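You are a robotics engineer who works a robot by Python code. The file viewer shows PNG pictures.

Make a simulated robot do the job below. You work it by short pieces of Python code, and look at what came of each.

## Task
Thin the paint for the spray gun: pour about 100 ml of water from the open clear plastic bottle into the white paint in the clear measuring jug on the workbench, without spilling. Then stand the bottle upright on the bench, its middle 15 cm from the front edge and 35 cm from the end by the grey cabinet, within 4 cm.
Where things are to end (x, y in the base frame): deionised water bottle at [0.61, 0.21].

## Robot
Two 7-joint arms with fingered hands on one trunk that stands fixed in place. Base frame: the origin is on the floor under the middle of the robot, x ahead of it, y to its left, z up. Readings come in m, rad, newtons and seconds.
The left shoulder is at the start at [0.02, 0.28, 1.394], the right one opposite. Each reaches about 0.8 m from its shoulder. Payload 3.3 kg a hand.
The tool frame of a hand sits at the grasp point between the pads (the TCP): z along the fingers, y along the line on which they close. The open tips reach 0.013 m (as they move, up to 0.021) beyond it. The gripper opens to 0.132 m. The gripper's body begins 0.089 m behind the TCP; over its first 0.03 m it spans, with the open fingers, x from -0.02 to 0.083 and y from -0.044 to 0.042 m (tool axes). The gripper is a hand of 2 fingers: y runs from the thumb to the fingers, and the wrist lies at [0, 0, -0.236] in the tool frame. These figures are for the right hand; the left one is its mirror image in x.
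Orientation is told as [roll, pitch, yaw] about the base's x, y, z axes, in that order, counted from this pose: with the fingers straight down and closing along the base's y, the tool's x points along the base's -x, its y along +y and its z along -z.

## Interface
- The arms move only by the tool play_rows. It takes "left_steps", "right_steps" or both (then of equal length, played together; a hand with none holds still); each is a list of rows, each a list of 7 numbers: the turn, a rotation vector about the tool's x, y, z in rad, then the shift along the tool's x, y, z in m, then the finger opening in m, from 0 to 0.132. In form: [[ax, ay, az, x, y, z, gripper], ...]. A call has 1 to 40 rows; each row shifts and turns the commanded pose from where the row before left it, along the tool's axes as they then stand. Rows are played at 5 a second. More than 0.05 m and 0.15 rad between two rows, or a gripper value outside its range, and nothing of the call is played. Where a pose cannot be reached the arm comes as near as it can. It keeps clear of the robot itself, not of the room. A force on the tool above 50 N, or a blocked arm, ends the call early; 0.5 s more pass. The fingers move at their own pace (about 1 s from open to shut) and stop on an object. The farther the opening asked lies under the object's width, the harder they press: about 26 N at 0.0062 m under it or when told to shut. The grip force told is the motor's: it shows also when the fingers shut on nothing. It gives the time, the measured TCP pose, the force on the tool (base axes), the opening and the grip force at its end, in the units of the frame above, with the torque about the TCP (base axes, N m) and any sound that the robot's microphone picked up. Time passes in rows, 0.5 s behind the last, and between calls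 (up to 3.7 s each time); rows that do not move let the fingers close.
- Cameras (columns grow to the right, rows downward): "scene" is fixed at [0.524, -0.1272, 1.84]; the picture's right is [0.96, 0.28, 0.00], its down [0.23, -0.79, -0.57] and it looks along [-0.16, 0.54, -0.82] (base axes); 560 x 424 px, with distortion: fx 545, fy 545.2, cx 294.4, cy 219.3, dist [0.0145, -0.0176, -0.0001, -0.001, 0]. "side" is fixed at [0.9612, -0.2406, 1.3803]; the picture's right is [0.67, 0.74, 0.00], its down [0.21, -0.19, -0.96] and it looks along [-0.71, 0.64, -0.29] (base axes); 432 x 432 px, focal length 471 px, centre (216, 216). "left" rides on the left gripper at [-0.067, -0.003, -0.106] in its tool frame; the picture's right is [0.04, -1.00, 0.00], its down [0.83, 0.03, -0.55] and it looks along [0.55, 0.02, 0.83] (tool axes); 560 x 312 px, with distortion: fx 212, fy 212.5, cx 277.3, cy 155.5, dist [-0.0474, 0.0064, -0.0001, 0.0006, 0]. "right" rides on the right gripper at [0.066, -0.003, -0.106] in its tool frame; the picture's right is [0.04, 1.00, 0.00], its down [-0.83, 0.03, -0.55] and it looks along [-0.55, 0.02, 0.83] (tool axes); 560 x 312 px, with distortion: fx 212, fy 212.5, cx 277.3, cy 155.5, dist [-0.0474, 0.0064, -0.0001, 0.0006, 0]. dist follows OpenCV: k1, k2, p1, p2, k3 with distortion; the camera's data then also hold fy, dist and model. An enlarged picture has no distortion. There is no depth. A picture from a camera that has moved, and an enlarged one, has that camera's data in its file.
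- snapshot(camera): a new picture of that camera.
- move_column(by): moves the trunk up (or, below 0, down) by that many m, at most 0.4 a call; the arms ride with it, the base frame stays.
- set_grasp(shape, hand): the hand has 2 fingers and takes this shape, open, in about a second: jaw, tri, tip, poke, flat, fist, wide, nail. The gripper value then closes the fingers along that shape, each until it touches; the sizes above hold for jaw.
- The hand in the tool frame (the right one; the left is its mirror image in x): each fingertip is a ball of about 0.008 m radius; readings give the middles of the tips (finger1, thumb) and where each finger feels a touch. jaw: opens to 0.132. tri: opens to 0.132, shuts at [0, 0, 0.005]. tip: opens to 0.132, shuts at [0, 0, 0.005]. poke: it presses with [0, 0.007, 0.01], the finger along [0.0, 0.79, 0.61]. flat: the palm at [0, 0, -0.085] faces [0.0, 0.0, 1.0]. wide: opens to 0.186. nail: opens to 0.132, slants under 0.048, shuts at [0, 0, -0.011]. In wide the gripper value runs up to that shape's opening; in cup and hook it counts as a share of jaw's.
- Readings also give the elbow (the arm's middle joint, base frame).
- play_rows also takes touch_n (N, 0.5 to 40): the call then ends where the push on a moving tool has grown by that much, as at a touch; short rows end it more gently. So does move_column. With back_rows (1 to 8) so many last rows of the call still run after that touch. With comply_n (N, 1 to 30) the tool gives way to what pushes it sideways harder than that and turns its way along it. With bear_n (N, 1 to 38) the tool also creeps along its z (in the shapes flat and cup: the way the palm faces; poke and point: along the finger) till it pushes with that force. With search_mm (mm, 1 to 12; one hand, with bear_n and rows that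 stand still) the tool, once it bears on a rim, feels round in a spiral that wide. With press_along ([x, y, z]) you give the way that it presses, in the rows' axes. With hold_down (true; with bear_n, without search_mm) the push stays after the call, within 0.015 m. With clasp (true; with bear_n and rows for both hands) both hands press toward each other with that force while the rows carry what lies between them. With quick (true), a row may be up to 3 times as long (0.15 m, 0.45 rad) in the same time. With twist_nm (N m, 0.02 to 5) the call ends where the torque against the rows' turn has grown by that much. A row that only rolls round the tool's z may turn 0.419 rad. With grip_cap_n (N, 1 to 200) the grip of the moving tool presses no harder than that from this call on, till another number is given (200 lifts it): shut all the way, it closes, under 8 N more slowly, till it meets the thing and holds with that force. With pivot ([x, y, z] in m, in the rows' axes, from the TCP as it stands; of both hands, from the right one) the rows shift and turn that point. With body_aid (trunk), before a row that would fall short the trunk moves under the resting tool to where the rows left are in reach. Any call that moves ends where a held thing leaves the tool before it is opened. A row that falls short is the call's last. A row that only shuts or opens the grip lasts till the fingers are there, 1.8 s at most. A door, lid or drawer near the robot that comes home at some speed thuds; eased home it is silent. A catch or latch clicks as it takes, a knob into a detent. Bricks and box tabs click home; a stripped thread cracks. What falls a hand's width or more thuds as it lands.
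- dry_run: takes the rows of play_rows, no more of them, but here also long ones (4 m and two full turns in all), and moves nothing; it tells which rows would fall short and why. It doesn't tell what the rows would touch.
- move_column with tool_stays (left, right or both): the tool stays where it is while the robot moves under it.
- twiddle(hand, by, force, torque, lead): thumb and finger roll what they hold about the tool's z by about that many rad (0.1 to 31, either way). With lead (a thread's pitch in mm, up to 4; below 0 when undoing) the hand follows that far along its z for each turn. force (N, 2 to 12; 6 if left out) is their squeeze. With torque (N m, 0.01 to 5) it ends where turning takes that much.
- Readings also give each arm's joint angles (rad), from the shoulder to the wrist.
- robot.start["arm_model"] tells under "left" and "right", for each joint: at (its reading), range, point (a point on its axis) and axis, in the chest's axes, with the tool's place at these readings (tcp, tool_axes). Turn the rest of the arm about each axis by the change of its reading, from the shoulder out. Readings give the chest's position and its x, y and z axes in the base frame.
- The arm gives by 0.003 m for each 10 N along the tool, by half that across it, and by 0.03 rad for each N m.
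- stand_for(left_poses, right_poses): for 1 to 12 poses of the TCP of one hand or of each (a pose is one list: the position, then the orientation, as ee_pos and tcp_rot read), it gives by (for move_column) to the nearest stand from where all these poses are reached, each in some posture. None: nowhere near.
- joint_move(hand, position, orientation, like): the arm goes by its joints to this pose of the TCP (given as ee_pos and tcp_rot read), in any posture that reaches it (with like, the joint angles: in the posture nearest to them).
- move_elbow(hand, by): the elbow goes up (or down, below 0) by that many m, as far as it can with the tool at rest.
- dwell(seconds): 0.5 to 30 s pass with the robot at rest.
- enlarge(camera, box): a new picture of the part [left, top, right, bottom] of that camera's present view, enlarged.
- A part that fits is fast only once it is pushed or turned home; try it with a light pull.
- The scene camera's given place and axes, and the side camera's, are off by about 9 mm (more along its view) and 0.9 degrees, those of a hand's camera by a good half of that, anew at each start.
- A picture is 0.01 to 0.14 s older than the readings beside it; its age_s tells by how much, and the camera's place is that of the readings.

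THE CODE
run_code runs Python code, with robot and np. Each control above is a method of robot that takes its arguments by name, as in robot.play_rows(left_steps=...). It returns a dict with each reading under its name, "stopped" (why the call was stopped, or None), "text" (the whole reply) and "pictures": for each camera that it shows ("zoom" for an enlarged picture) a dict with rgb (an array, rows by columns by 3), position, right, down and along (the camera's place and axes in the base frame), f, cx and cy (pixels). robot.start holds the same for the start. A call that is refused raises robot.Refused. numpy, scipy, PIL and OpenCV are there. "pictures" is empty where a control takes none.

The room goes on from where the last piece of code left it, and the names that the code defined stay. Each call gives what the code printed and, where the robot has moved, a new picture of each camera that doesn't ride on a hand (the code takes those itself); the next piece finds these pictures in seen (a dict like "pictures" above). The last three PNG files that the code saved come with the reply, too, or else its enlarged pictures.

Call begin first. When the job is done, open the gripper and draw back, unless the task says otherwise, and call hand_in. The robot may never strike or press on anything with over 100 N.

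Request:
begin()

```text
The code runs in /workdir/runs/start0.
clock: 0.0
left_ee_pos: [0.2686, 0.3897, 1.2204]
left_tcp_rot: [0.0, -0.001, 0.001]
left_force: [-0.3, 0.1, -0.1]
left_ft_torque: [0.01, -0.05, 0.01]
left_gripper_width: 0.132
left_grasp_force: 0.1
left_shape: jaw
left_fingertips: [[-0.0004, 0.0734, 0.0045], [-0.0002, -0.0743, 0.0048]]
left_joint angles: [-0.208, 2.295, 0.354, 2.313, -1.093, 0.543, -2.054]
left_elbow: [0.0852, 0.4921, 1.5834]
right_ee_pos: [0.3457, 0.0105, 1.3531]
right_tcp_rot: [-0.002, -0.001, 0.0]
right_force: [-0.6, 0.1, 0.7]
right_ft_torque: [0.0, 0.05, 0.02]
right_gripper_width: 0.132
right_grasp_force: 0.0
right_shape: jaw
right_fingertips: [[-0.0005, 0.073, 0.0049], [0.0, -0.0743, 0.005]]
right_joint angles: [2.742, -0.321, -2.435, 1.333, -0.126, 1.297, 2.215]
right_elbow: [0.1456, -0.1719, 1.6352]
trunk travel left (down, up): [-0.675, 0.086]
chest position: [0.0043, 0.0035, 1.393]
chest axes: [[1.0, 0.0, -0.0037], [0.0, 1.0, -0.0021], [0.0037, 0.0021, 1.0]]
at 0 s; pictures: scene, side
```

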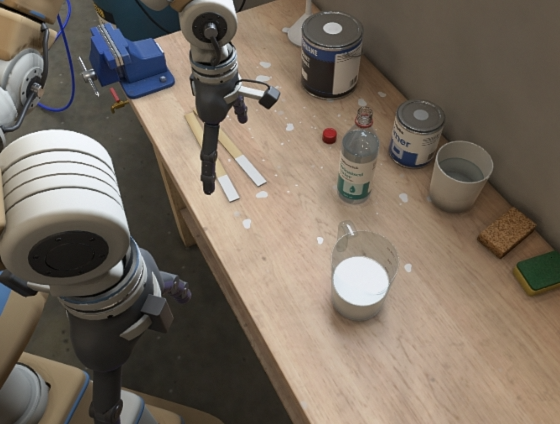

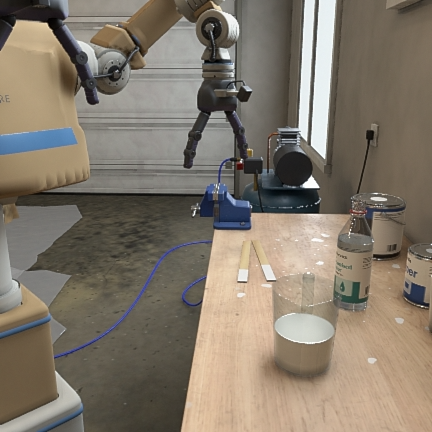

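```python
import numpy as np, cv2
from PIL import Image
print(robot.start.keys())
for k,v in robot.start['pictures'].items():
    print(k,{a:(b if a!='rgb' else b.shape) for a,b in v.items()})
print(robot.start['arm_model'])
def save(p,name,s=1):
    im=Image.fromarray(p['rgb'])
    if s!=1: im=im.resize((int(im.width*s),int(im.height*s)),Image.LANCZOS)
    im.save(name)
r=robot.enlarge(camera='scene',box=[290,80,430,220]); Z1=r['pictures']['zoom']; save(Z1,'a.png')
print({a:(b if a!='rgb' else b.shape) for a,b in Z1.items()})
r=robot.enlarge(camera='scene',box=[300,205,420,325]); Z2=r['pictures']['zoom']; save(Z2,'b.png')
r=robot.enlarge(camera='side',box=[230,180,432,382]); Z3=r['pictures']['zoom']; save(Z3,'c.png')
```

```text
dict_keys(['stopped', 'text', 'clock', 'left_ee_pos', 'left_tcp_rot', 'left_force', 'left_ft_torque', 'left_gripper_width', 'left_grasp_force', 'left_shape', 'left_fingertips', 'left_joint angles', 'left_elbow', 'right_ee_pos', 'right_tcp_rot', 'right_force', 'right_ft_torque', 'right_gripper_width', 'right_grasp_force', 'right_shape', 'right_fingertips', 'right_joint angles', 'right_elbow', 'trunk travel left (down, up)', 'chest position', 'chest axes', 'pictures', 'arm_model'])
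scene {'position': array([ 0.524 , -0.1272,  1.84  ]), 'right': array([0.9612, 0.276 , 0.    ]), 'down': array([ 0.2275, -0.792 , -0.5665]), 'along': array([-0.1564,  0.5445, -0.824 ]), 'f': 545.0, 'cx': 294.4, 'cy': 219.3, 'fy': 545.2, 'dist': array([ 0.0145, -0.0176, -0.0001, -0.001 ,  0.    ]), 'model': 'radial', 'age_s': 0.034, 'rgb': (424, 560, 3)}
right {'position': array([0.2808, 0.0091, 1.4572]), 'right': array([-0.0412,  0.9991, -0.0048]), 'down': array([0.8321, 0.037 , 0.5534]), 'along': array([ 0.5531,  0.0188, -0.8329]), 'f': 212.0, 'cx': 277.3, 'cy': 155.5, 'fy': 212.5, 'dist': array([-0.0474,  0.0064, -0.0001,  0.0006,  0.    ]), 'model': 'radial', 'age_s': 0.018, 'rgb': (312, 560, 3)}
left {'position': array([0.3344, 0.3874, 1.3273]), 'right': array([-4.150e-02, -9.992e-01, -1.000e-04]), 'down': array([-0.8317,  0.0344,  0.5542]), 'along': array([-0.5537,  0.0231, -0.8324]), 'f': 212.0, 'cx': 277.3, 'cy': 155.5, 'fy': 212.5, 'dist': array([-0.0474,  0.0064, -0.0001,  0.0006,  0.    ]), 'model': 'radial', 'age_s': 0.033, 'rgb': (312, 560, 3)}
side {'position': array([ 0.9612, -0.2406,  1.3803]), 'right': array([0.6699, 0.7424, 0.    ]), 'down': array([ 0.2133, -0.1925, -0.9578]), 'along': array([-0.7111,  0.6417, -0.2873]), 'f': 471.3, 'cx': 216.0, 'cy': 216.0, 'age_s': 0.042, 'rgb': (432, 432, 3)}
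{'left': {'at': [-0.20857, 2.29424, 0.35483, 2.31221, -1.09327, 0.54192, -2.05373], 'range': [[-1.15192, 2.96706], [-0.40143, 2.56563], [-2.56563, 2.56563], [0.03491, 2.51327], [-1.46608, 1.46608], [-2.00713, 2.00713], [-3.00197, 3.00197]], 'point': [[0.0165, 0.2112, 0.0014], [0.0165, 0.2773, 0.0015], [0.0283, 0.3426, 0.0583], [0.0834, 0.4886, 0.1925], [0.2285, 0.3662, 0.1295], [0.2612, 0.3834, 0.0691], [0.2615, 0.3836, 0.0141]], 'axis': [[0.0, -1.0, -0.0021], [0.9789, 0.0004, -0.2045], [-0.1354, -0.7481, -0.6496], [0.1963, 0.6224, -0.7577], [-0.7557, -0.3963, -0.5214], [-0.4647, 0.8855, 0.0005], [-0.0055, -0.0034, 1.0]], 'slides': [False, False, False, False, False, False, False], 'tcp': [0.2625, 0.3842, -0.1672], 'tool_axes': [[-1.0, -0.0003, -0.0055], [-0.0003, 1.0, 0.0034], [0.0055, 0.0034, -1.0]]}, 'right': {'at': [2.74261, -0.32132, -2.43456, 1.33361, -0.12531, 1.29748, 2.21412], 'range': [[-1.15192, 2.96706], [-0.40143, 2.56563], [-2.56563, 2.56563], [0.03491, 2.51327], [-1.46608, 1.46608], [-2.00713, 2.00713], [-3.00197, 3.00197]], 'point': [[0.0165, -0.2171, 0.0005], [0.0165, -0.2831, 0.0004], [0.0485, -0.2557, 0.0769], [0.1408, -0.1742, 0.2418], [0.2835, -0.0362, 0.2172], [0.3381, 0.0047, 0.1985], [0.3385, 0.0048, 0.1435]], 'axis': [[0.0, -1.0, -0.0021], [0.9224, 0.0008, -0.3861], [0.3664, 0.314, 0.8759], [-0.692, 0.7213, 0.0308], [0.2099, 0.1602, 0.9645], [-0.6003, 0.7998, -0.0022], [0.0061, 0.0019, -1.0]], 'slides': [False, False, False, False, False, False, False], 'tcp': [0.3396, 0.0051, -0.0379], 'tool_axes': [[-1.0, -0.0005, -0.0061], [-0.0005, 1.0, 0.0019], [0.0061, 0.0019, -1.0]]}}
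{'position': array([ 0.524 , -0.1272,  1.84  ]), 'right': array([0.9612, 0.276 , 0.    ]), 'down': array([ 0.2275, -0.792 , -0.5665]), 'along': array([-0.1564,  0.5445, -0.824 ]), 'f': 1637.0, 'cx': 82.9, 'cy': 417.9, 'age_s': 0.034, 'rgb': (420, 560, 3)}
at 0 s; pictures: a.png, b.png, c.png
```

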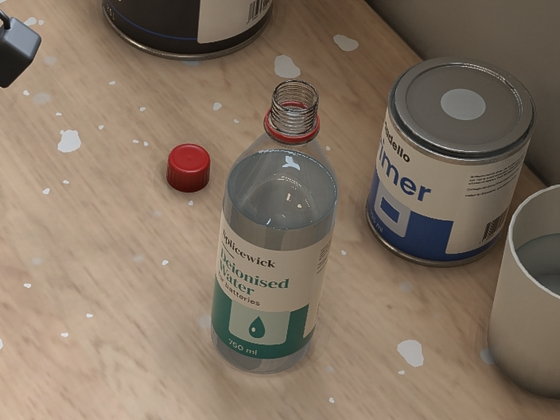

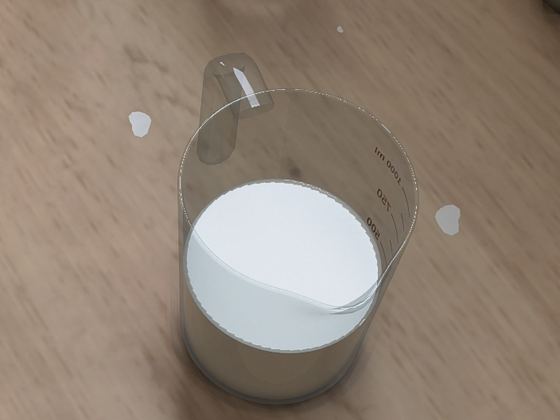

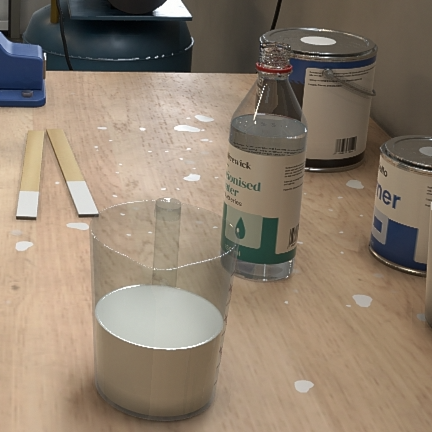

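```python
def ray(p,u,v):
    if 'dist' in p and p.get('dist') is not None:
        K=np.array([[p['f'],0,p['cx']],[0,p.get('fy',p['f']),p['cy']],[0,0,1]])
        x,y=cv2.undistortPoints(np.array([[[u,v]]],float),K,np.array(p['dist']))[0,0]
    else:
        x,y=(u-p['cx'])/p['f'],(v-p['cy'])/p.get('fy',p['f'])
    d=x*np.array(p['right'])+y*np.array(p['down'])+np.array(p['along'])
    return np.array(p['position']),d/np.linalg.norm(d)
def proj(p,X):
    X=np.atleast_2d(X)-p['position']
    c=np.stack([X@p['right'],X@p['down'],X@p['along']],1)
    K=np.array([[p['f'],0,p['cx']],[0,p.get('fy',p['f']),p['cy']],[0,0,1]])
    d=np.array(p['dist']) if 'dist' in p else np.zeros(5)
    return cv2.projectPoints(c,np.zeros(3),np.zeros(3),K,d)[0][:,0]
def tri(*obs):
    A=np.zeros((3,3));b=np.zeros(3);rs=[]
    for p,u,v in obs:
        o,d=ray(p,u,v);M=np.eye(3)-np.outer(d,d);A+=M;b+=M@o;rs.append((o,d))
    X=np.linalg.solve(A,b)
    return X,[round(float(np.linalg.norm(np.cross(X-o,d))),4) for o,d in rs]
def onz(p,u,v,z):
    o,d=ray(p,u,v);return o+d*(z-o[2])/d[2]
np.set_printoptions(precision=4,suppress=True)
S=robot.start['pictures']
print('mouth',tri((Z1,296,95),(Z3,275,47)))
print('spot jug right',tri((Z2,449,219),(Z3,304,386)))
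print('spot jug left',tri((Z2,140,123),(Z3,76,226)))
print('spot',tri((Z1,411,353),(Z3,362,301)))
print('paint centre',tri((Z2,283,266),(Z3,160,317)))
print('tin top',tri((Z1,463,103),(Z3,420,145)))
print('stick',tri((S['scene'],234,200),(Z3,27,218)),tri((S['scene'],261,184),(Z3,88,215)))
save(S['left'],'a.png',2);save(S['right'],'b.png',2);save(S['scene'],'c.png',2)
```

```text
mouth (array([0.4498, 0.6189, 1.1226]), [0.004, 0.004])
spot jug right (array([0.5982, 0.4589, 0.8852]), [0.0054, 0.0054])
spot jug left (array([0.4172, 0.3892, 0.9973]), [0.0092, 0.0092])
spot (array([0.5603, 0.6301, 0.8852]), [0.0057, 0.0057])
paint centre (array([0.5138, 0.3675, 0.9497]), [0.0054, 0.0054])
tin top (array([0.5508, 0.7489, 1.0172]), [0.0005, 0.0005])
stick (array([0.2053, 0.5223, 0.8857]), [0.0064, 0.0064]) (array([0.2484, 0.5799, 0.8865]), [0.0062, 0.0062])
at 0 s; pictures: a.png, b.png, c.png
```

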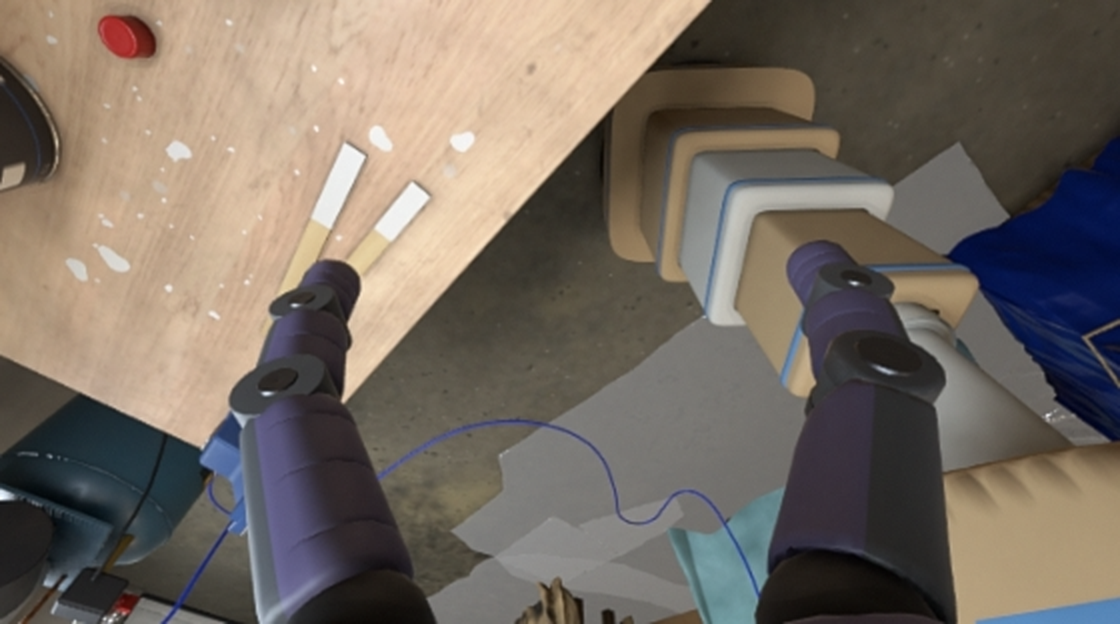

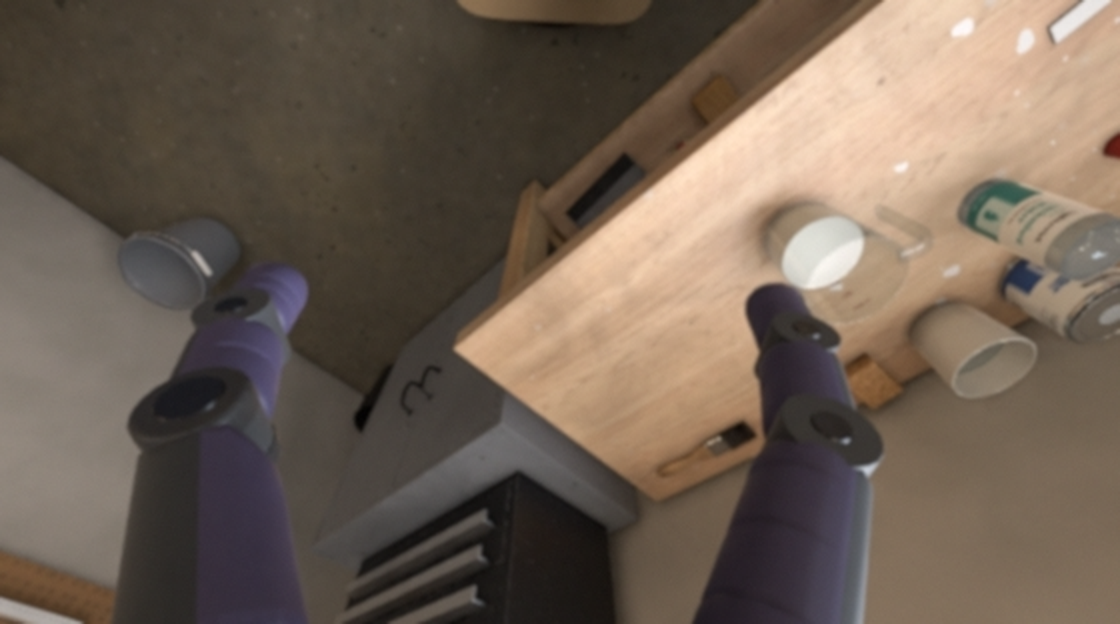

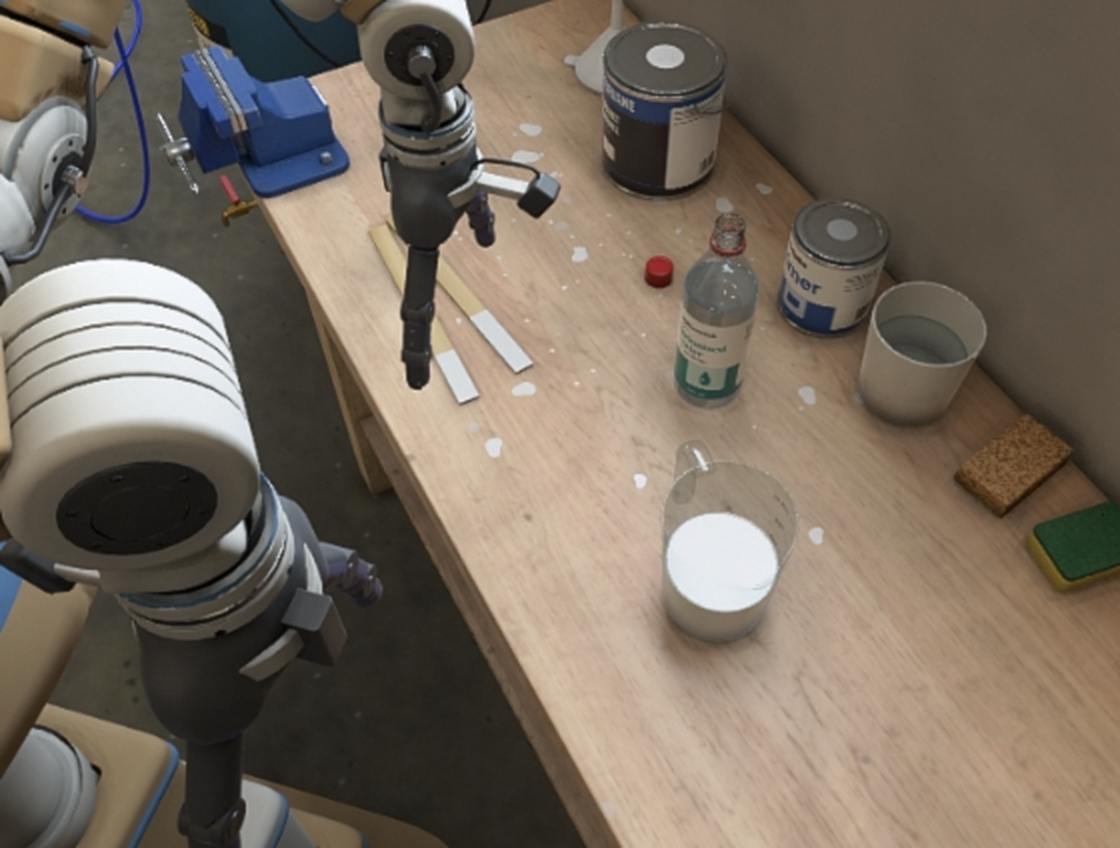

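```python
zb=0.882
for nm,p,pts in [('scene',S['scene'],[(131,100),(200,222),(308,423)]),('side',S['side'],[(213,240),(199,335),(184,431)]),('right',S['right'],[(227,173),(330,91),(441,0),(328,250)]),('left',S['left'],[(354,0),(175,198)])]:
    print(nm,[onz(p,u,v,zb)[:2] for u,v in pts])
def zoom(cam,box,name=None,s=1):
    r=robot.enlarge(camera=cam,box=box);Z=r['pictures']['zoom']
    if name: save(Z,name,s)
    return Z
Zb1=zoom('side',[318,195,390,267],'a.png',2)
Zb2=zoom('side',[318,245,390,317],'b.png',2)
Zj=zoom('side',[250,268,362,380],'c.png',2)
for z in (Zb1,Zb2,Zj): print(z['f'],z['cx'],z['cy'],z['rgb'].shape)
```

```text
scene [array([-0.151 ,  0.7413]), array([0.1514, 0.4438]), array([0.4801, 0.1096])]
side [array([-0.0834,  0.6893]), array([0.3195, 0.2927]), array([0.5076, 0.1058])]
right [array([ 0.743, -0.149]), array([0.4462, 0.1567]), array([0.2262, 0.3737]), array([1.183 , 0.2815])]
left [array([0.3551, 0.2539]), array([-0.0998,  0.7084])]
2827.9 -612.0 126.0 (432, 432, 3)
2827.9 -612.0 -174.0 (432, 432, 3)
1817.9 -131.1 -200.6 (432, 432, 3)
at 0 s; pictures: a.png, b.png, c.png
```

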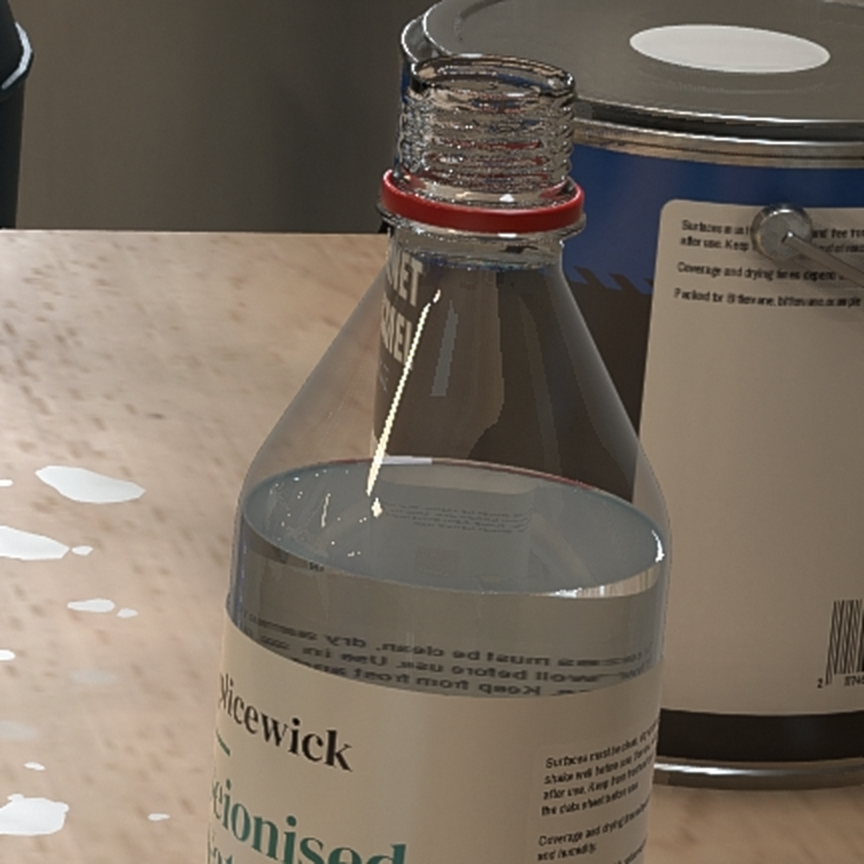

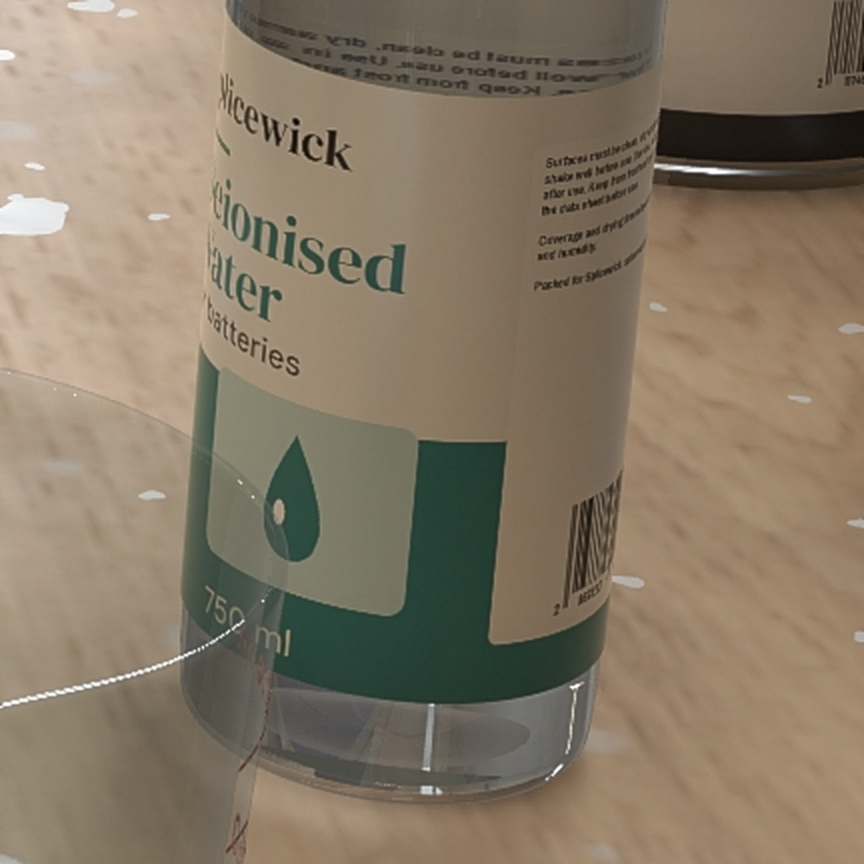

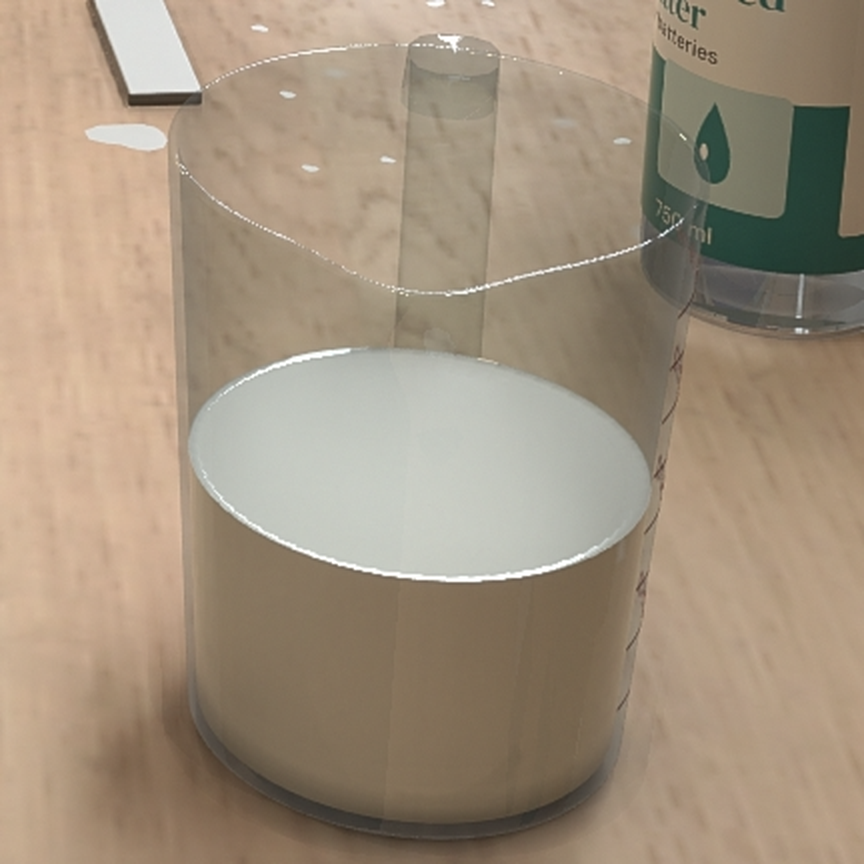

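```python
from scipy.spatial.transform import Rotation as Rot
from scipy.optimize import least_squares
R0=np.diag([-1.,1,-1])
def rpy2R(r): return Rot.from_euler('xyz',r).as_matrix()@R0
def R2rpy(R): return Rot.from_matrix(R@R0.T).as_euler('xyz')
def rv(v): return Rot.from_rotvec(v).as_matrix()
def Rside(h,roll=0,dip=0):
    # heading h deg, roll (to the right, about tool z), dip downwards
    return rv([0,0,np.radians(h)])@rv([np.radians(roll),0,0])@rv([0,-np.pi/2+np.radians(dip),0])@R0
AM=robot.start['arm_model']
def fk(q,hand='left',chest=None,cax=None):
    m=AM[hand];R=np.eye(3);t=np.zeros(3);pts=[]
    for i in range(7):
        a=np.array(m['axis'][i]);p=np.array(m['point'][i])
        pts.append(R@p+t)
        Ri=rv(a/np.linalg.norm(a)*(q[i]-m['at'][i]))
        t=t+R@(p-Ri@p);R=R@Ri
    P=R@np.array(m['tcp'])+t;T=R@np.array(m['tool_axes']).T
    c=np.array(robot.start['chest position']) if chest is None else np.array(chest)
    C=np.array(robot.start['chest axes']).T if cax is None else np.array(cax).T
    return C@P+c,C@T,np.array(pts)@C.T+c
print(fk(robot.start['left_joint angles']))
def ik(P,R,q0,hand='left',dz=0,w=0.02):
    lo,hi=np.array(AM[hand]['range']).T;mid=(lo+hi)/2
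    ch=np.array(robot.start['chest position'])+[0,0,dz]
    def f(q):
        p,T,_=fk(q,hand,ch)
        return np.r_[(p-P)*10,Rot.from_matrix(T.T@R).as_rotvec()*2,w*((q-mid)/(hi-lo)*2)**3]
    s=least_squares(f,np.clip(q0,lo+1e-3,hi-1e-3),bounds=(lo,hi))
    p,T,pts=fk(s.x,hand,ch)
    return s.x,np.linalg.norm(p-P),np.min(np.minimum(s.x-lo,hi-s.x)),pts[3]
poses={'pre':([0.345,0.545,0.99],Rside(35)),'grasp':([0.45,0.62,0.98],Rside(35)),'pour0':([0.514,0.54,1.03],Rside(0,0)),'pour':([0.514,0.54,1.03],Rside(0,80)),'pour45':([0.39,0.49,1.05],Rside(45,80)),'place':([0.61,0.21,0.98],Rside(-10))}
for dz in (0,-0.1,-0.2):
    print('dz',dz)
    for k,(P,R) in poses.items():
        q,e,m,el=ik(np.array(P),R,np.array([0.3,0.5,0,1.3,0,0,0]),dz=dz)
        print(k,q.round(2),round(e,4),round(m,2),el.round(2))
print(robot.stand_for(left_poses=[list(P)+list(R2rpy(R)) for P,R in poses.values()])['text'])
```

```text
(array([0.2657, 0.3874, 1.224 ]), array([[-1.    ,  0.0003,  0.0004],
       [ 0.0003,  1.    ,  0.0016],
       [-0.0004,  0.0016, -1.    ]]), array([[0.0208, 0.2147, 1.3939],
       [0.0208, 0.2808, 1.3939],
       [0.0328, 0.3462, 1.4505],
       [0.0883, 0.4924, 1.5843],
       [0.2331, 0.3699, 1.5209],
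       [0.2656, 0.387 , 1.4603],
       [0.2656, 0.3871, 1.4053]]))
dz 0
pre [-0.39  0.17  0.12  1.49  0.57  0.28  1.99] 0.0 0.57 [-0.06  0.33  1.12]
grasp [0.08 0.17 0.54 1.01 0.06 0.4  1.7 ] 0.0 0.57 [0.07 0.34 1.11]
pour0 [ 0.14  0.42  0.54  0.93 -0.65  0.41  1.62] 0.0 0.81 [0.08 0.41 1.14]
pour [ 0.05  0.69 -0.23  1.02  0.23  0.5   0.99] 0.0 0.98 [0.06 0.46 1.17]
pour45 [-0.23  0.07 -0.13  1.69  0.93  0.04  0.3 ] 0.0 0.48 [-0.02  0.3   1.1 ]
place [ 0.4   0.02 -0.27  0.68  0.08  0.51  1.73] 0.0 0.42 [0.16 0.28 1.14]
dz -0.1
pre [-0.54  0.27  0.12  1.96  0.62 -0.06  1.89] 0.0 0.55 [-0.1   0.36  1.04]
grasp [-0.1   0.25  0.39  1.53  0.22 -0.02  1.84] 0.0 0.65 [0.02 0.36 1.01]
pour0 [ 0.06  0.38  0.68  1.43 -0.7   0.06  1.87] 0.0 0.77 [0.06 0.41 1.03]
pour [-0.06  0.54  0.44  1.47 -0.41  0.14  0.67] 0.0 0.94 [0.03 0.44 1.05]
pour45 [-0.23  0.08 -0.13  2.11  0.96 -0.21 -0.04] 0.0 0.4 [-0.02  0.3   1.  ]
place [ 0.27  0.2  -0.46  1.32  0.22  0.01  1.88] 0.0 0.6 [0.12 0.33 1.02]
dz -0.2
pre [-0.56  0.29  0.25  2.33  0.56 -0.4   1.77] 0.0 0.19 [-0.1   0.37  0.95]
grasp [-0.11  0.3   0.46  1.87  0.17 -0.38  1.83] 0.0 0.64 [0.02 0.38 0.92]
pour0 [ 0.1   0.46  0.74  1.71 -0.79 -0.19  2.14] 0.0 0.67 [0.07 0.43 0.94]
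pour [-0.04  0.62  0.56  1.74 -0.54 -0.11  0.88] 0.0 0.77 [0.04 0.46 0.96]
pour45 [-0.05 -0.02 -0.08  2.42  1.02 -0.48 -0.5 ] 0.0 0.09 [0.04 0.27 0.9 ]
place [ 0.31  0.27 -0.43  1.67  0.18 -0.34  1.89] 0.0 0.68 [0.13 0.35 0.93]
solution.py:74: UserWarning: Gimbal lock detected. Setting third angle to zero since it is not possible to uniquely determine all angles.
by: -0.2
at 0 s; pictures: scene, side
```

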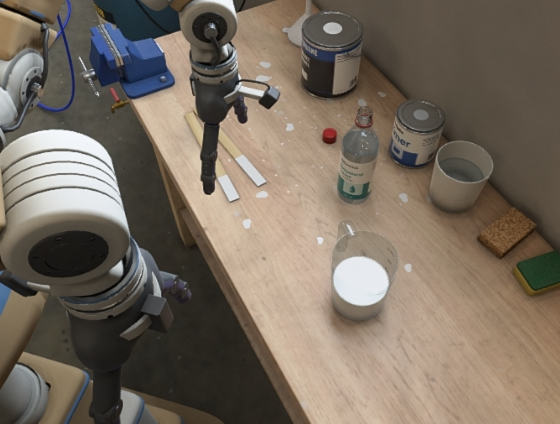

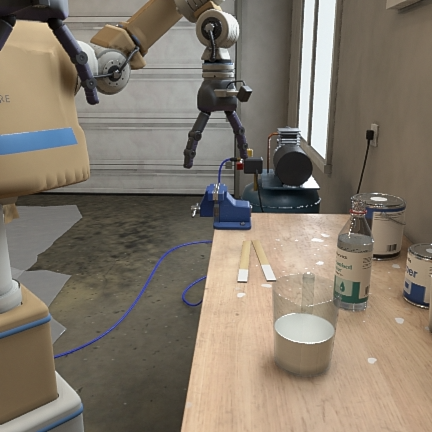

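```python
import warnings; warnings.filterwarnings('ignore')
for k,(P,R) in poses.items():
    print(k,R2rpy(R),robot.stand_for(left_poses=[list(P)+list(R2rpy(R))])['text'].replace('\n',' | '))
r=robot.dwell(seconds=5);print(r['text'])
```

```text
pre [ 0.6109 -1.5708  0.    ] by: 0.0
grasp [ 0.6109 -1.5708  0.    ] by: -0.1
pour0 [ 0.     -1.5708  0.    ] by: -0.1
pour [ 1.5708 -0.1745 -1.5708] by: -0.1
pour45 [ 1.5708 -0.1745 -0.7854] by: 0.0
place [-0.1745 -1.5708  0.    ] by: -0.2
clock: 5.0
left_ee_pos: [0.2683, 0.3896, 1.2209]
left_tcp_rot: [-0.002, 0.001, 0.001]
left_force: [0.1, -0.2, 0.1]
left_mean force: [-0.06, 0.07, 0.09]
left_ft_torque: [0.02, -0.01, -0.01]
left_gripper_width: 0.132
left_grasp_force: 0.0
left_shape: jaw
left_fingertips: [[-0.0004, 0.0734, 0.0045], [-0.0002, -0.0743, 0.0048]]
left_joint angles: [-0.208, 2.295, 0.354, 2.313, -1.094, 0.545, -2.054]
left_elbow: [0.0852, 0.4921, 1.5834]
right_ee_pos: [0.3456, 0.0105, 1.3529]
right_tcp_rot: [-0.004, 0.001, 0.0]
right_force: [-0.6, -0.3, 0.3]
right_mean force: [0.0, -0.02, 0.01]
right_ft_torque: [-0.01, -0.04, 0.0]
right_gripper_width: 0.132
right_grasp_force: 0.2
right_shape: jaw
right_fingertips: [[-0.0005, 0.073, 0.0049], [0.0, -0.0743, 0.005]]
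right_joint angles: [2.742, -0.323, -2.435, 1.332, -0.126, 1.299, 2.215]
right_elbow: [0.1478, -0.1724, 1.6365]
trunk travel left (down, up): [-0.675, 0.086]
chest position: [0.0043, 0.0035, 1.393]
chest axes: [[1.0, 0.0, -0.0037], [0.0, 1.0, -0.0021], [0.0037, 0.0021, 1.0]]
at 5 s; pictures: scene, side
```

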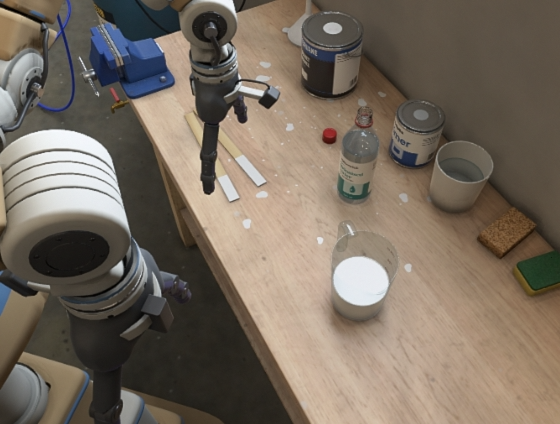

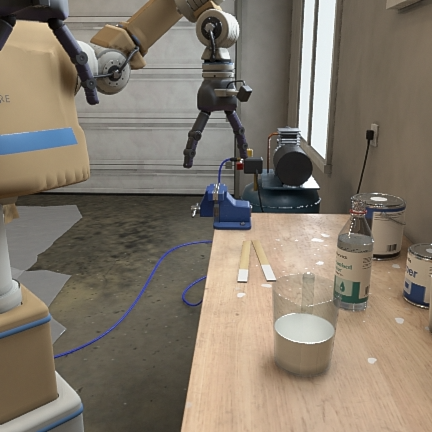

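```python
Pv=np.array([0.33,0.50,1.30]);Rv=Rside(30,0,15)
qv,e,m,el=ik(Pv,Rv,np.array([-0.3,0.6,0.2,2.0,0.3,0,1.8]))
print(qv,e,m,el)
q0=np.array(r['left_joint angles'])
for s in np.linspace(0,1,11):
    p,T,pts=fk(q0+(qv-q0)*s);print(round(s,1),p.round(2),'z',T[:,2].round(2),'el',pts[3].round(2),'wr',pts[5].round(2))
```

```text
[-1.1519  0.89    1.0961  2.5133 -0.1732 -0.7044  3.002 ] 0.05311898116866903 2.220446049250313e-16 [-0.1236  0.523   1.3157]
0.0 [0.27 0.39 1.22] z [-0.  0. -1.] el [0.09 0.49 1.58] wr [0.27 0.39 1.46]
0.1 [0.29 0.35 1.2 ] z [ 0.1  -0.16 -0.98] el [0.1  0.52 1.55] wr [0.27 0.38 1.43]
0.2 [0.32 0.31 1.19] z [ 0.21 -0.32 -0.92] el [0.1  0.54 1.51] wr [0.27 0.38 1.41]
0.3 [0.34 0.28 1.2 ] z [ 0.33 -0.45 -0.83] el [0.09 0.55 1.47] wr [0.26 0.39 1.39]
0.4 [0.36 0.26 1.21] z [ 0.47 -0.53 -0.71] el [0.07 0.57 1.43] wr [0.25 0.39 1.38]
0.5 [0.39 0.27 1.23] z [ 0.61 -0.55 -0.57] el [0.05 0.57 1.4 ] wr [0.24 0.4  1.36]
0.6 [0.41 0.29 1.25] z [ 0.75 -0.48 -0.45] el [0.02 0.57 1.37] wr [0.23 0.41 1.35]
0.7 [0.42 0.34 1.26] z [ 0.87 -0.35 -0.34] el [-0.01  0.57  1.35] wr [0.21 0.42 1.34]
0.8 [0.42 0.4  1.27] z [ 0.95 -0.16 -0.27] el [-0.05  0.56  1.33] wr [0.19 0.44 1.34]
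0.9 [0.4  0.47 1.28] z [ 0.97  0.08 -0.22] el [-0.08  0.54  1.32] wr [0.17 0.45 1.33]
1.0 [0.36 0.54 1.28] z [ 0.92  0.33 -0.2 ] el [-0.12  0.52  1.32] wr [0.14 0.47 1.33]
at 5 s; pictures: none, as the robot has not moved
```

```python
for Pv,Rv in [(np.array([0.48,0.55,1.30]),Rside(25,0,10)),(np.array([0.42,0.50,1.22]),Rside(25,0,0))]:
    qv,e,m,el=ik(Pv,Rv,np.array([-0.3,0.6,0.2,2.0,0.3,0,1.8]))
    print(qv,e,m,el)
    for s in np.linspace(0,1,11):
        p,T,pts=fk(q0+(qv-q0)*s);print(round(s,1),p.round(2),'z',T[:,2].round(2),'el',pts[3].round(2),'wr',pts[5].round(2))
```

```text
[ 0.3662  0.235   0.7707  2.1791 -0.8304 -1.1114  2.1853] 2.518854537910431e-05 0.3341651085316424 [0.1392 0.3679 1.1409]
0.0 [0.27 0.39 1.22] z [-0.  0. -1.] el [0.09 0.49 1.58] wr [0.27 0.39 1.46]
0.1 [0.32 0.37 1.23] z [ 0.25 -0.14 -0.96] el [0.07 0.53 1.54] wr [0.26 0.4  1.46]
0.2 [0.37 0.36 1.26] z [ 0.49 -0.26 -0.83] el [0.06 0.55 1.49] wr [0.26 0.42 1.46]
0.3 [0.42 0.36 1.3 ] z [ 0.7  -0.31 -0.64] el [0.05 0.57 1.44] wr [0.25 0.44 1.45]
0.4 [0.45 0.38 1.34] z [ 0.85 -0.3  -0.43] el [0.05 0.57 1.38] wr [0.25 0.45 1.44]
0.5 [0.47 0.41 1.38] z [ 0.95 -0.22 -0.22] el [0.05 0.56 1.32] wr [0.25 0.46 1.43]
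0.6 [0.48 0.45 1.41] z [ 0.99 -0.09 -0.05] el [0.06 0.54 1.27] wr [0.25 0.47 1.42]
0.7 [0.48 0.49 1.41] z [1.   0.08 0.04] el [0.08 0.51 1.22] wr [0.25 0.47 1.4 ]
0.8 [0.48 0.53 1.39] z [0.97 0.24 0.05] el [0.1  0.47 1.18] wr [0.25 0.47 1.38]
0.9 [0.48 0.55 1.35] z [ 0.93  0.36 -0.03] el [0.12 0.42 1.16] wr [0.26 0.46 1.36]
1.0 [0.48 0.55 1.3 ] z [ 0.89  0.42 -0.17] el [0.14 0.37 1.14] wr [0.27 0.45 1.34]
[-0.3612  0.4422  0.1399  2.2995  0.4845 -0.5533  1.808 ] 1.6401373115163224e-05 0.21372257361782632 [-0.0457  0.4091  1.1394]
0.0 [0.27 0.39 1.22] z [-0.  0. -1.] el [0.09 0.49 1.58] wr [0.27 0.39 1.46]
0.1 [0.3  0.34 1.21] z [ 0.13 -0.24 -0.96] el [0.08 0.53 1.54] wr [0.27 0.4  1.43]
0.2 [0.33 0.3  1.21] z [ 0.28 -0.46 -0.84] el [0.07 0.55 1.49] wr [0.27 0.41 1.41]
0.3 [0.37 0.27 1.23] z [ 0.44 -0.61 -0.66] el [0.06 0.57 1.44] wr [0.26 0.41 1.38]
0.4 [0.4  0.26 1.26] z [ 0.59 -0.68 -0.43] el [0.05 0.57 1.39] wr [0.26 0.42 1.36]
0.5 [0.43 0.27 1.29] z [ 0.73 -0.65 -0.2 ] el [0.03 0.57 1.34] wr [0.26 0.42 1.34]
0.6 [0.45 0.3  1.31] z [ 0.86 -0.52 -0.  ] el [0.02 0.55 1.29] wr [0.25 0.42 1.31]
0.7 [0.46 0.35 1.32] z [ 0.94 -0.31  0.14] el [-0.    0.53  1.24] wr [0.24 0.42 1.29]
0.8 [0.46 0.4  1.31] z [ 0.98 -0.05  0.18] el [-0.02  0.5   1.2 ] wr [0.23 0.42 1.27]
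0.9 [0.45 0.46 1.28] z [0.97 0.2  0.14] el [-0.03  0.46  1.17] wr [0.22 0.41 1.24]
1.0 [0.42 0.5  1.22] z [0.91 0.42 0.  ] el [-0.05  0.41  1.14] wr [0.21 0.4  1.22]
at 5 s; pictures: none, as the robot has not moved
```

```python
Pv,Rv=np.array([0.48,0.55,1.30]),Rside(25,0,10)
qv,e,m,el=ik(Pv,Rv,np.array([-0.3,0.6,0.2,2.0,0.3,0,1.8]))
r=robot.joint_move(hand='left',position=list(map(float,Pv)),orientation=list(map(float,R2rpy(Rv))),like=list(map(float,qv)))
print(r['text'])
views=[]
def snap(cam,name=None,s=2):
    rr=robot.snapshot(camera=cam);p=rr['pictures'][cam]
    if name: save(p,name,s)
    return p
L1=snap('left','a.png')
```

```text
clock: 10.6
left_ee_pos: [0.4804, 0.5501, 1.2998]
left_tcp_rot: [-0.003, -1.396, 0.439]
left_force: [-0.2, 0.1, -0.1]
left_ft_torque: [0.0, 0.01, -0.02]
left_gripper_width: 0.132
left_grasp_force: 0.0
left_shape: jaw
left_fingertips: [[-0.0004, 0.0734, 0.0045], [-0.0002, -0.0743, 0.0048]]
left_joint angles: [-0.3, 1.278, 0.326, 2.217, -0.157, -1.021, 3.007]
left_elbow: [0.0223, 0.5619, 1.3143]
right_ee_pos: [0.3456, 0.0106, 1.353]
right_tcp_rot: [-0.004, 0.001, 0.0]
right_force: [-0.7, 0.5, 0.3]
right_ft_torque: [-0.04, -0.03, 0.02]
right_gripper_width: 0.132
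right_grasp_force: 0.2
right_shape: jaw
right_fingertips: [[-0.0005, 0.073, 0.0049], [0.0, -0.0743, 0.005]]
right_joint angles: [2.742, -0.321, -2.436, 1.333, -0.126, 1.3, 2.213]
right_elbow: [0.1493, -0.1726, 1.6331]
trunk travel left (down, up): [-0.675, 0.086]
chest position: [0.0036, 0.0035, 1.3936]
chest axes: [[1.0, 0.0, -0.0035], [0.0, 1.0, -0.0026], [0.0035, 0.0026, 1.0]]
at 11 s; pictures: scene, side, a.png
```

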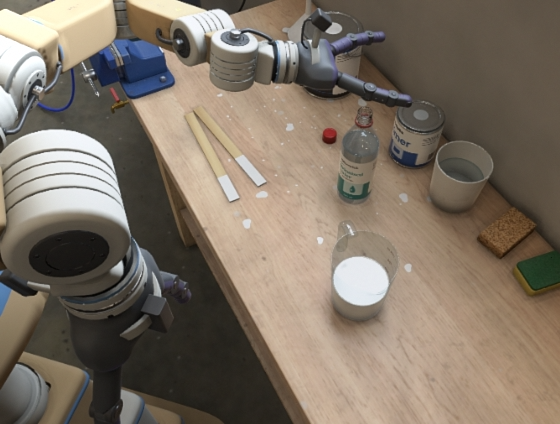

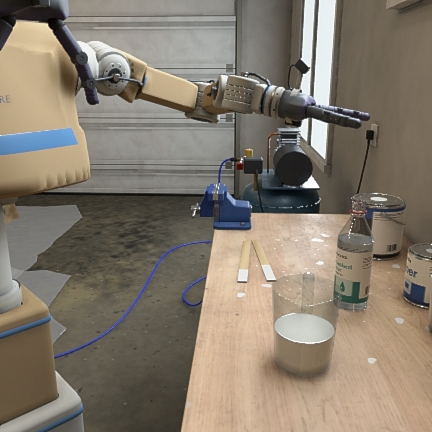

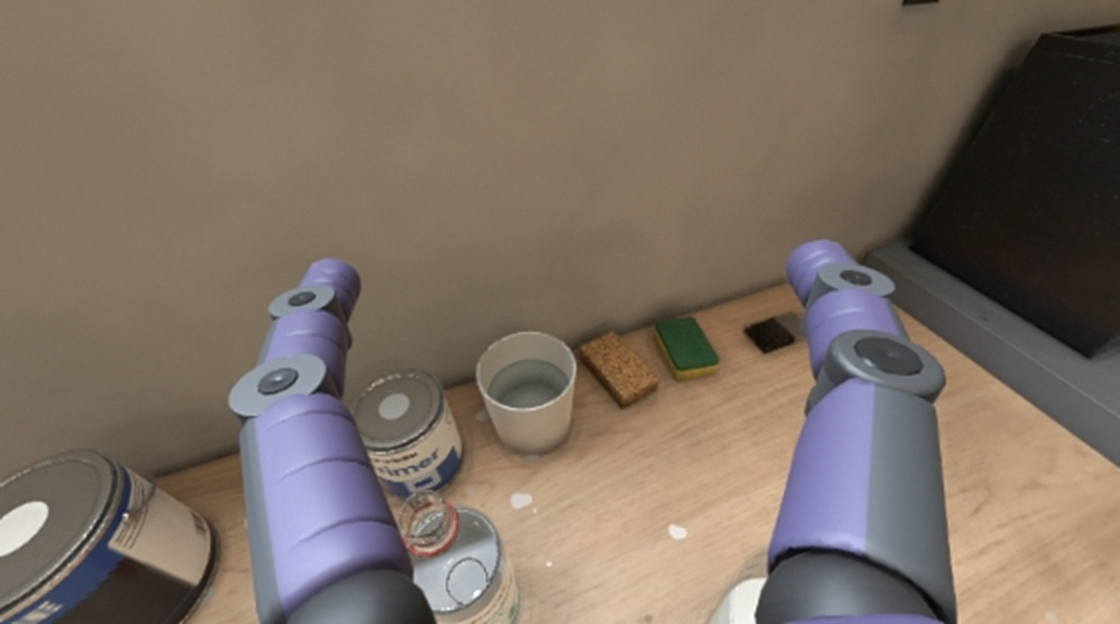

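```python
def pose(r,hand='left'): return np.array(r[hand+'_ee_pos']),rpy2R(r[hand+'_tcp_rot'])
def brief(r,hand='left'):
    print('t',r['clock'],'stop',r['stopped'],'pos',r[hand+'_ee_pos'],'rot',r[hand+'_tcp_rot'],'F',r[hand+'_force'],r.get(hand+'_mean force'),'T',r[hand+'_ft_torque'],'w',r[hand+'_gripper_width'],'gf',r[hand+'_grasp_force'],'\n   q',r[hand+'_joint angles'],'el',r[hand+'_elbow'],'chest',r['chest position'])
r1=r
P,R=pose(r)
tips=np.array(r['left_fingertips'])@R.T+P
print(proj(S['scene'],tips),proj(S['side'],tips))
def mark(Z,pts,name,s=2):
    im=cv2.resize(Z['rgb'],None,fx=s,fy=s,interpolation=cv2.INTER_CUBIC)
    for u,v in proj(Z,pts):
        cv2.circle(im,(int(round((u+.5)*s-.5)),int(round((v+.5)*s-.5))),2,(255,0,0),-1)
    Image.fromarray(im).save(name)
A1=zoom('scene',[330,20,450,120]);mark(A1,tips,'a.png')
A2=zoom('side',[300,80,390,170]);mark(A2,tips,'b.png')
tips1=tips
r=robot.move_elbow(hand='left',by=-0.15);brief(r)
```

```text
[[381.6685  29.1331]
 [407.1424  93.3049]] [[365.9631 117.1817]
 [356.6597 124.1744]]
t 12.1 stop None pos [0.4806, 0.5504, 1.3004] rot [-0.004, -1.396, 0.443] F [0.7, 0.2, 0.3] None T [0.0, -0.02, -0.03] w 0.132 gf 0.1 
   q [0.127, 0.606, 0.534, 2.204, -0.616, -1.061, 2.531] el [0.0773, 0.4566, 1.1686] chest [0.0043, 0.0019, 1.3942]
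at 12 s; pictures: scene, side, a.png, b.png
```

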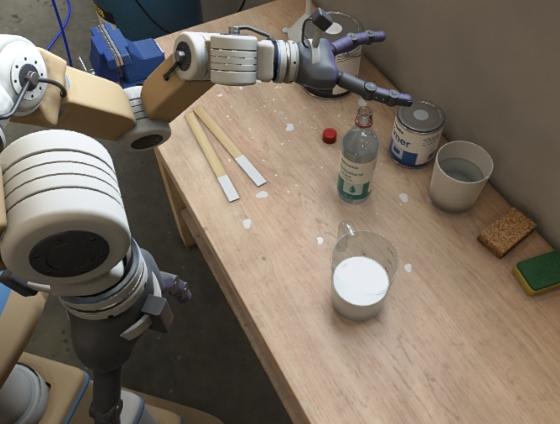

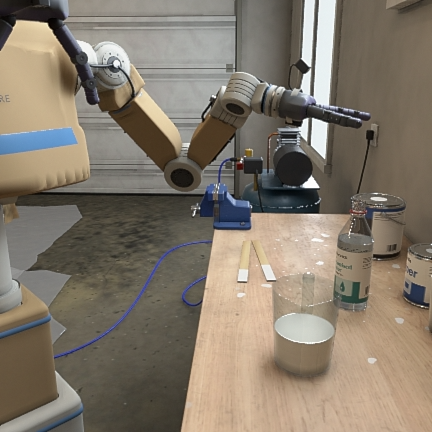

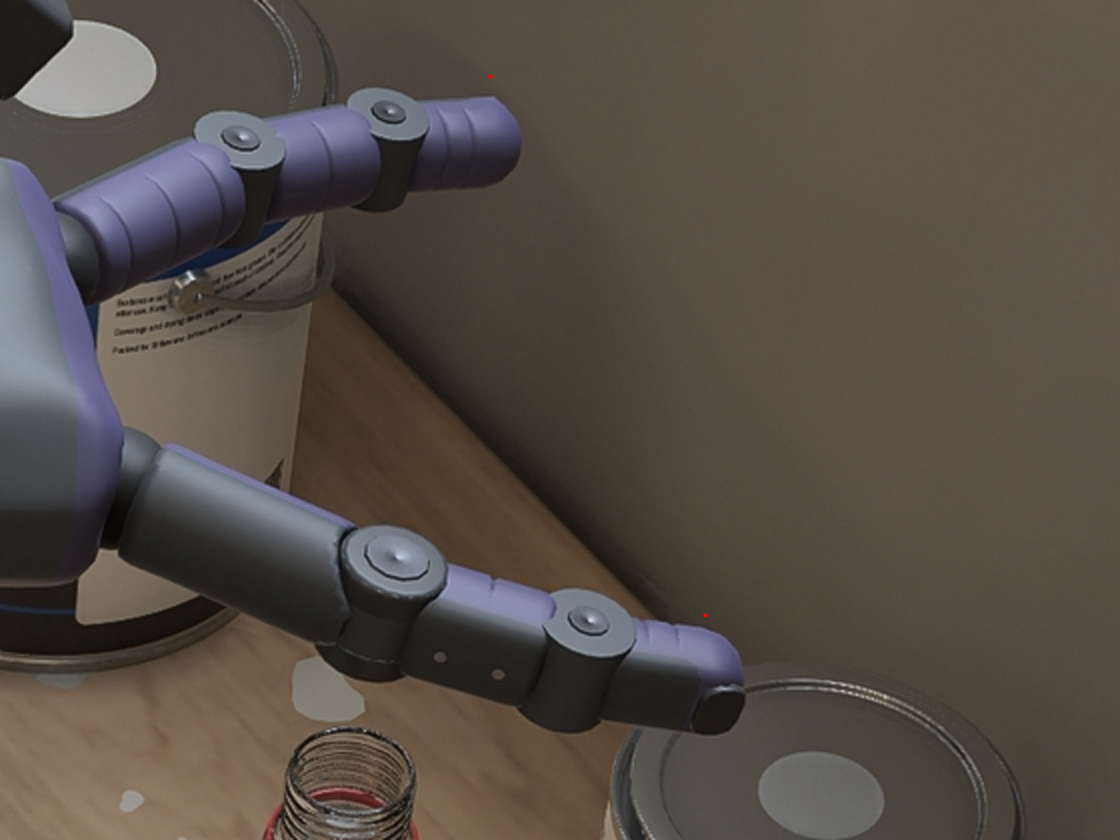

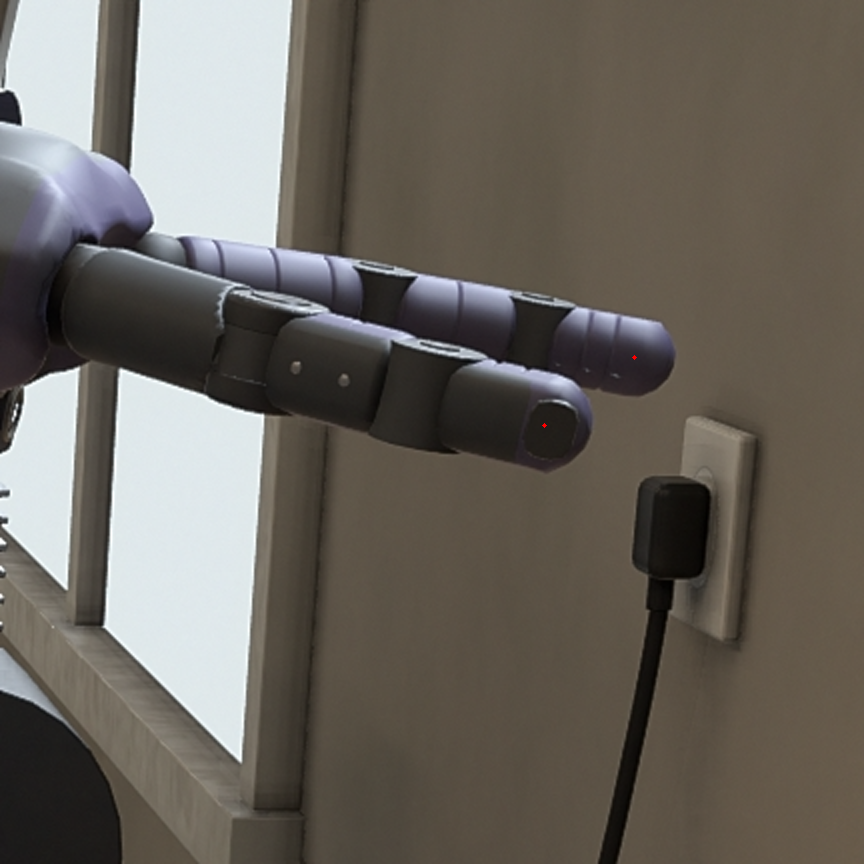

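```python
CMD={'left':[Pv.copy(),Rv.copy()]}
GR={'left':0.132}
def rows_from(path,hand='left',g=None):
    P,R=CMD[hand];rows=[]
    for P2,R2 in path:
        rows.append([float(x) for x in list(Rot.from_matrix(R.T@R2).as_rotvec())+list(R.T@(P2-P))+[GR[hand] if g is None else g]])
        P,R=P2,R2
    return rows
def interp(P2,R2,v=0.02,w=0.06,hand='left',n=None,start=None,smooth=True):
    P,R=CMD[hand] if start is None else start
    P2=np.array(P2,float);a=Rot.from_matrix(R.T@R2).as_rotvec()
    if n is None: n=int(max(2,np.ceil(max(np.linalg.norm(P2-P)/v,np.linalg.norm(a)/w)*(1.5 if smooth else 1))))
    ss=np.linspace(0,1,n+1)[1:]
    if smooth: ss=ss*ss*(3-2*ss)
    return [(P+(P2-P)*s,R@rv(a*s)) for s in ss]
def play(path,hand='left',g=None,dry=False,**kw):
    assert len(path)<=40,len(path)
    rows=rows_from(path,hand,g)
    if dry: return robot.dry_run(**{hand+'_steps':rows})['text']
    r=robot.play_rows(**{hand+'_steps':rows},**kw)
    if g is not None: GR[hand]=g
    if r['stopped']: CMD[hand]=list(pose(r,hand)); print('STOPPED',r['stopped'])
    else: CMD[hand]=[path[-1][0].copy(),path[-1][1].copy()]
    P,R=pose(r,hand)
    print('err mm',((P-path[-1][0])*1000).round(1),'deg',np.degrees(Rot.from_matrix(R@path[-1][1].T).as_rotvec()).round(2))
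    return r
path=interp([0.47,0.44,1.22],Rside(15,0,20))
print(play(path,dry=True))
r=play(path);brief(r);print(r['text'][-300:])
L2=snap('left','a.png');r2=r
```

```text
every row is in reach
left fingertips at the last pose, as now bent (base frame): [[0.455, 0.513, 1.218], [0.494, 0.369, 1.218]]
err mm [-0.1 -1.  -0.1] deg [ 0.27 -0.18  0.26]
t 14.6 stop None pos [0.4699, 0.439, 1.2199] rot [0.011, -1.226, 0.256] F [-0.3, -0.7, -1.4] None T [0.0, -0.01, 0.01] w 0.132 gf 0.1 
   q [0.059, 0.513, 0.384, 2.349, -0.855, -1.147, 2.749] el [0.0591, 0.4336, 1.1482] chest [0.0041, 0.0015, 1.3941]
.435, 1.332, -0.126, 1.299, 2.215]
right_elbow: [0.1435, -0.1702, 1.6338]
left joints allow a turn about the tool's z of: [6.109, -0.524]
trunk travel left (down, up): [-0.675, 0.086]
chest position: [0.0041, 0.0015, 1.3941]
chest axes: [[1.0, 0.0, -0.0037], [0.0, 1.0, -0.002], [0.0037, 0.002, 1.0]]
at 15 s; pictures: scene, side, a.png
```

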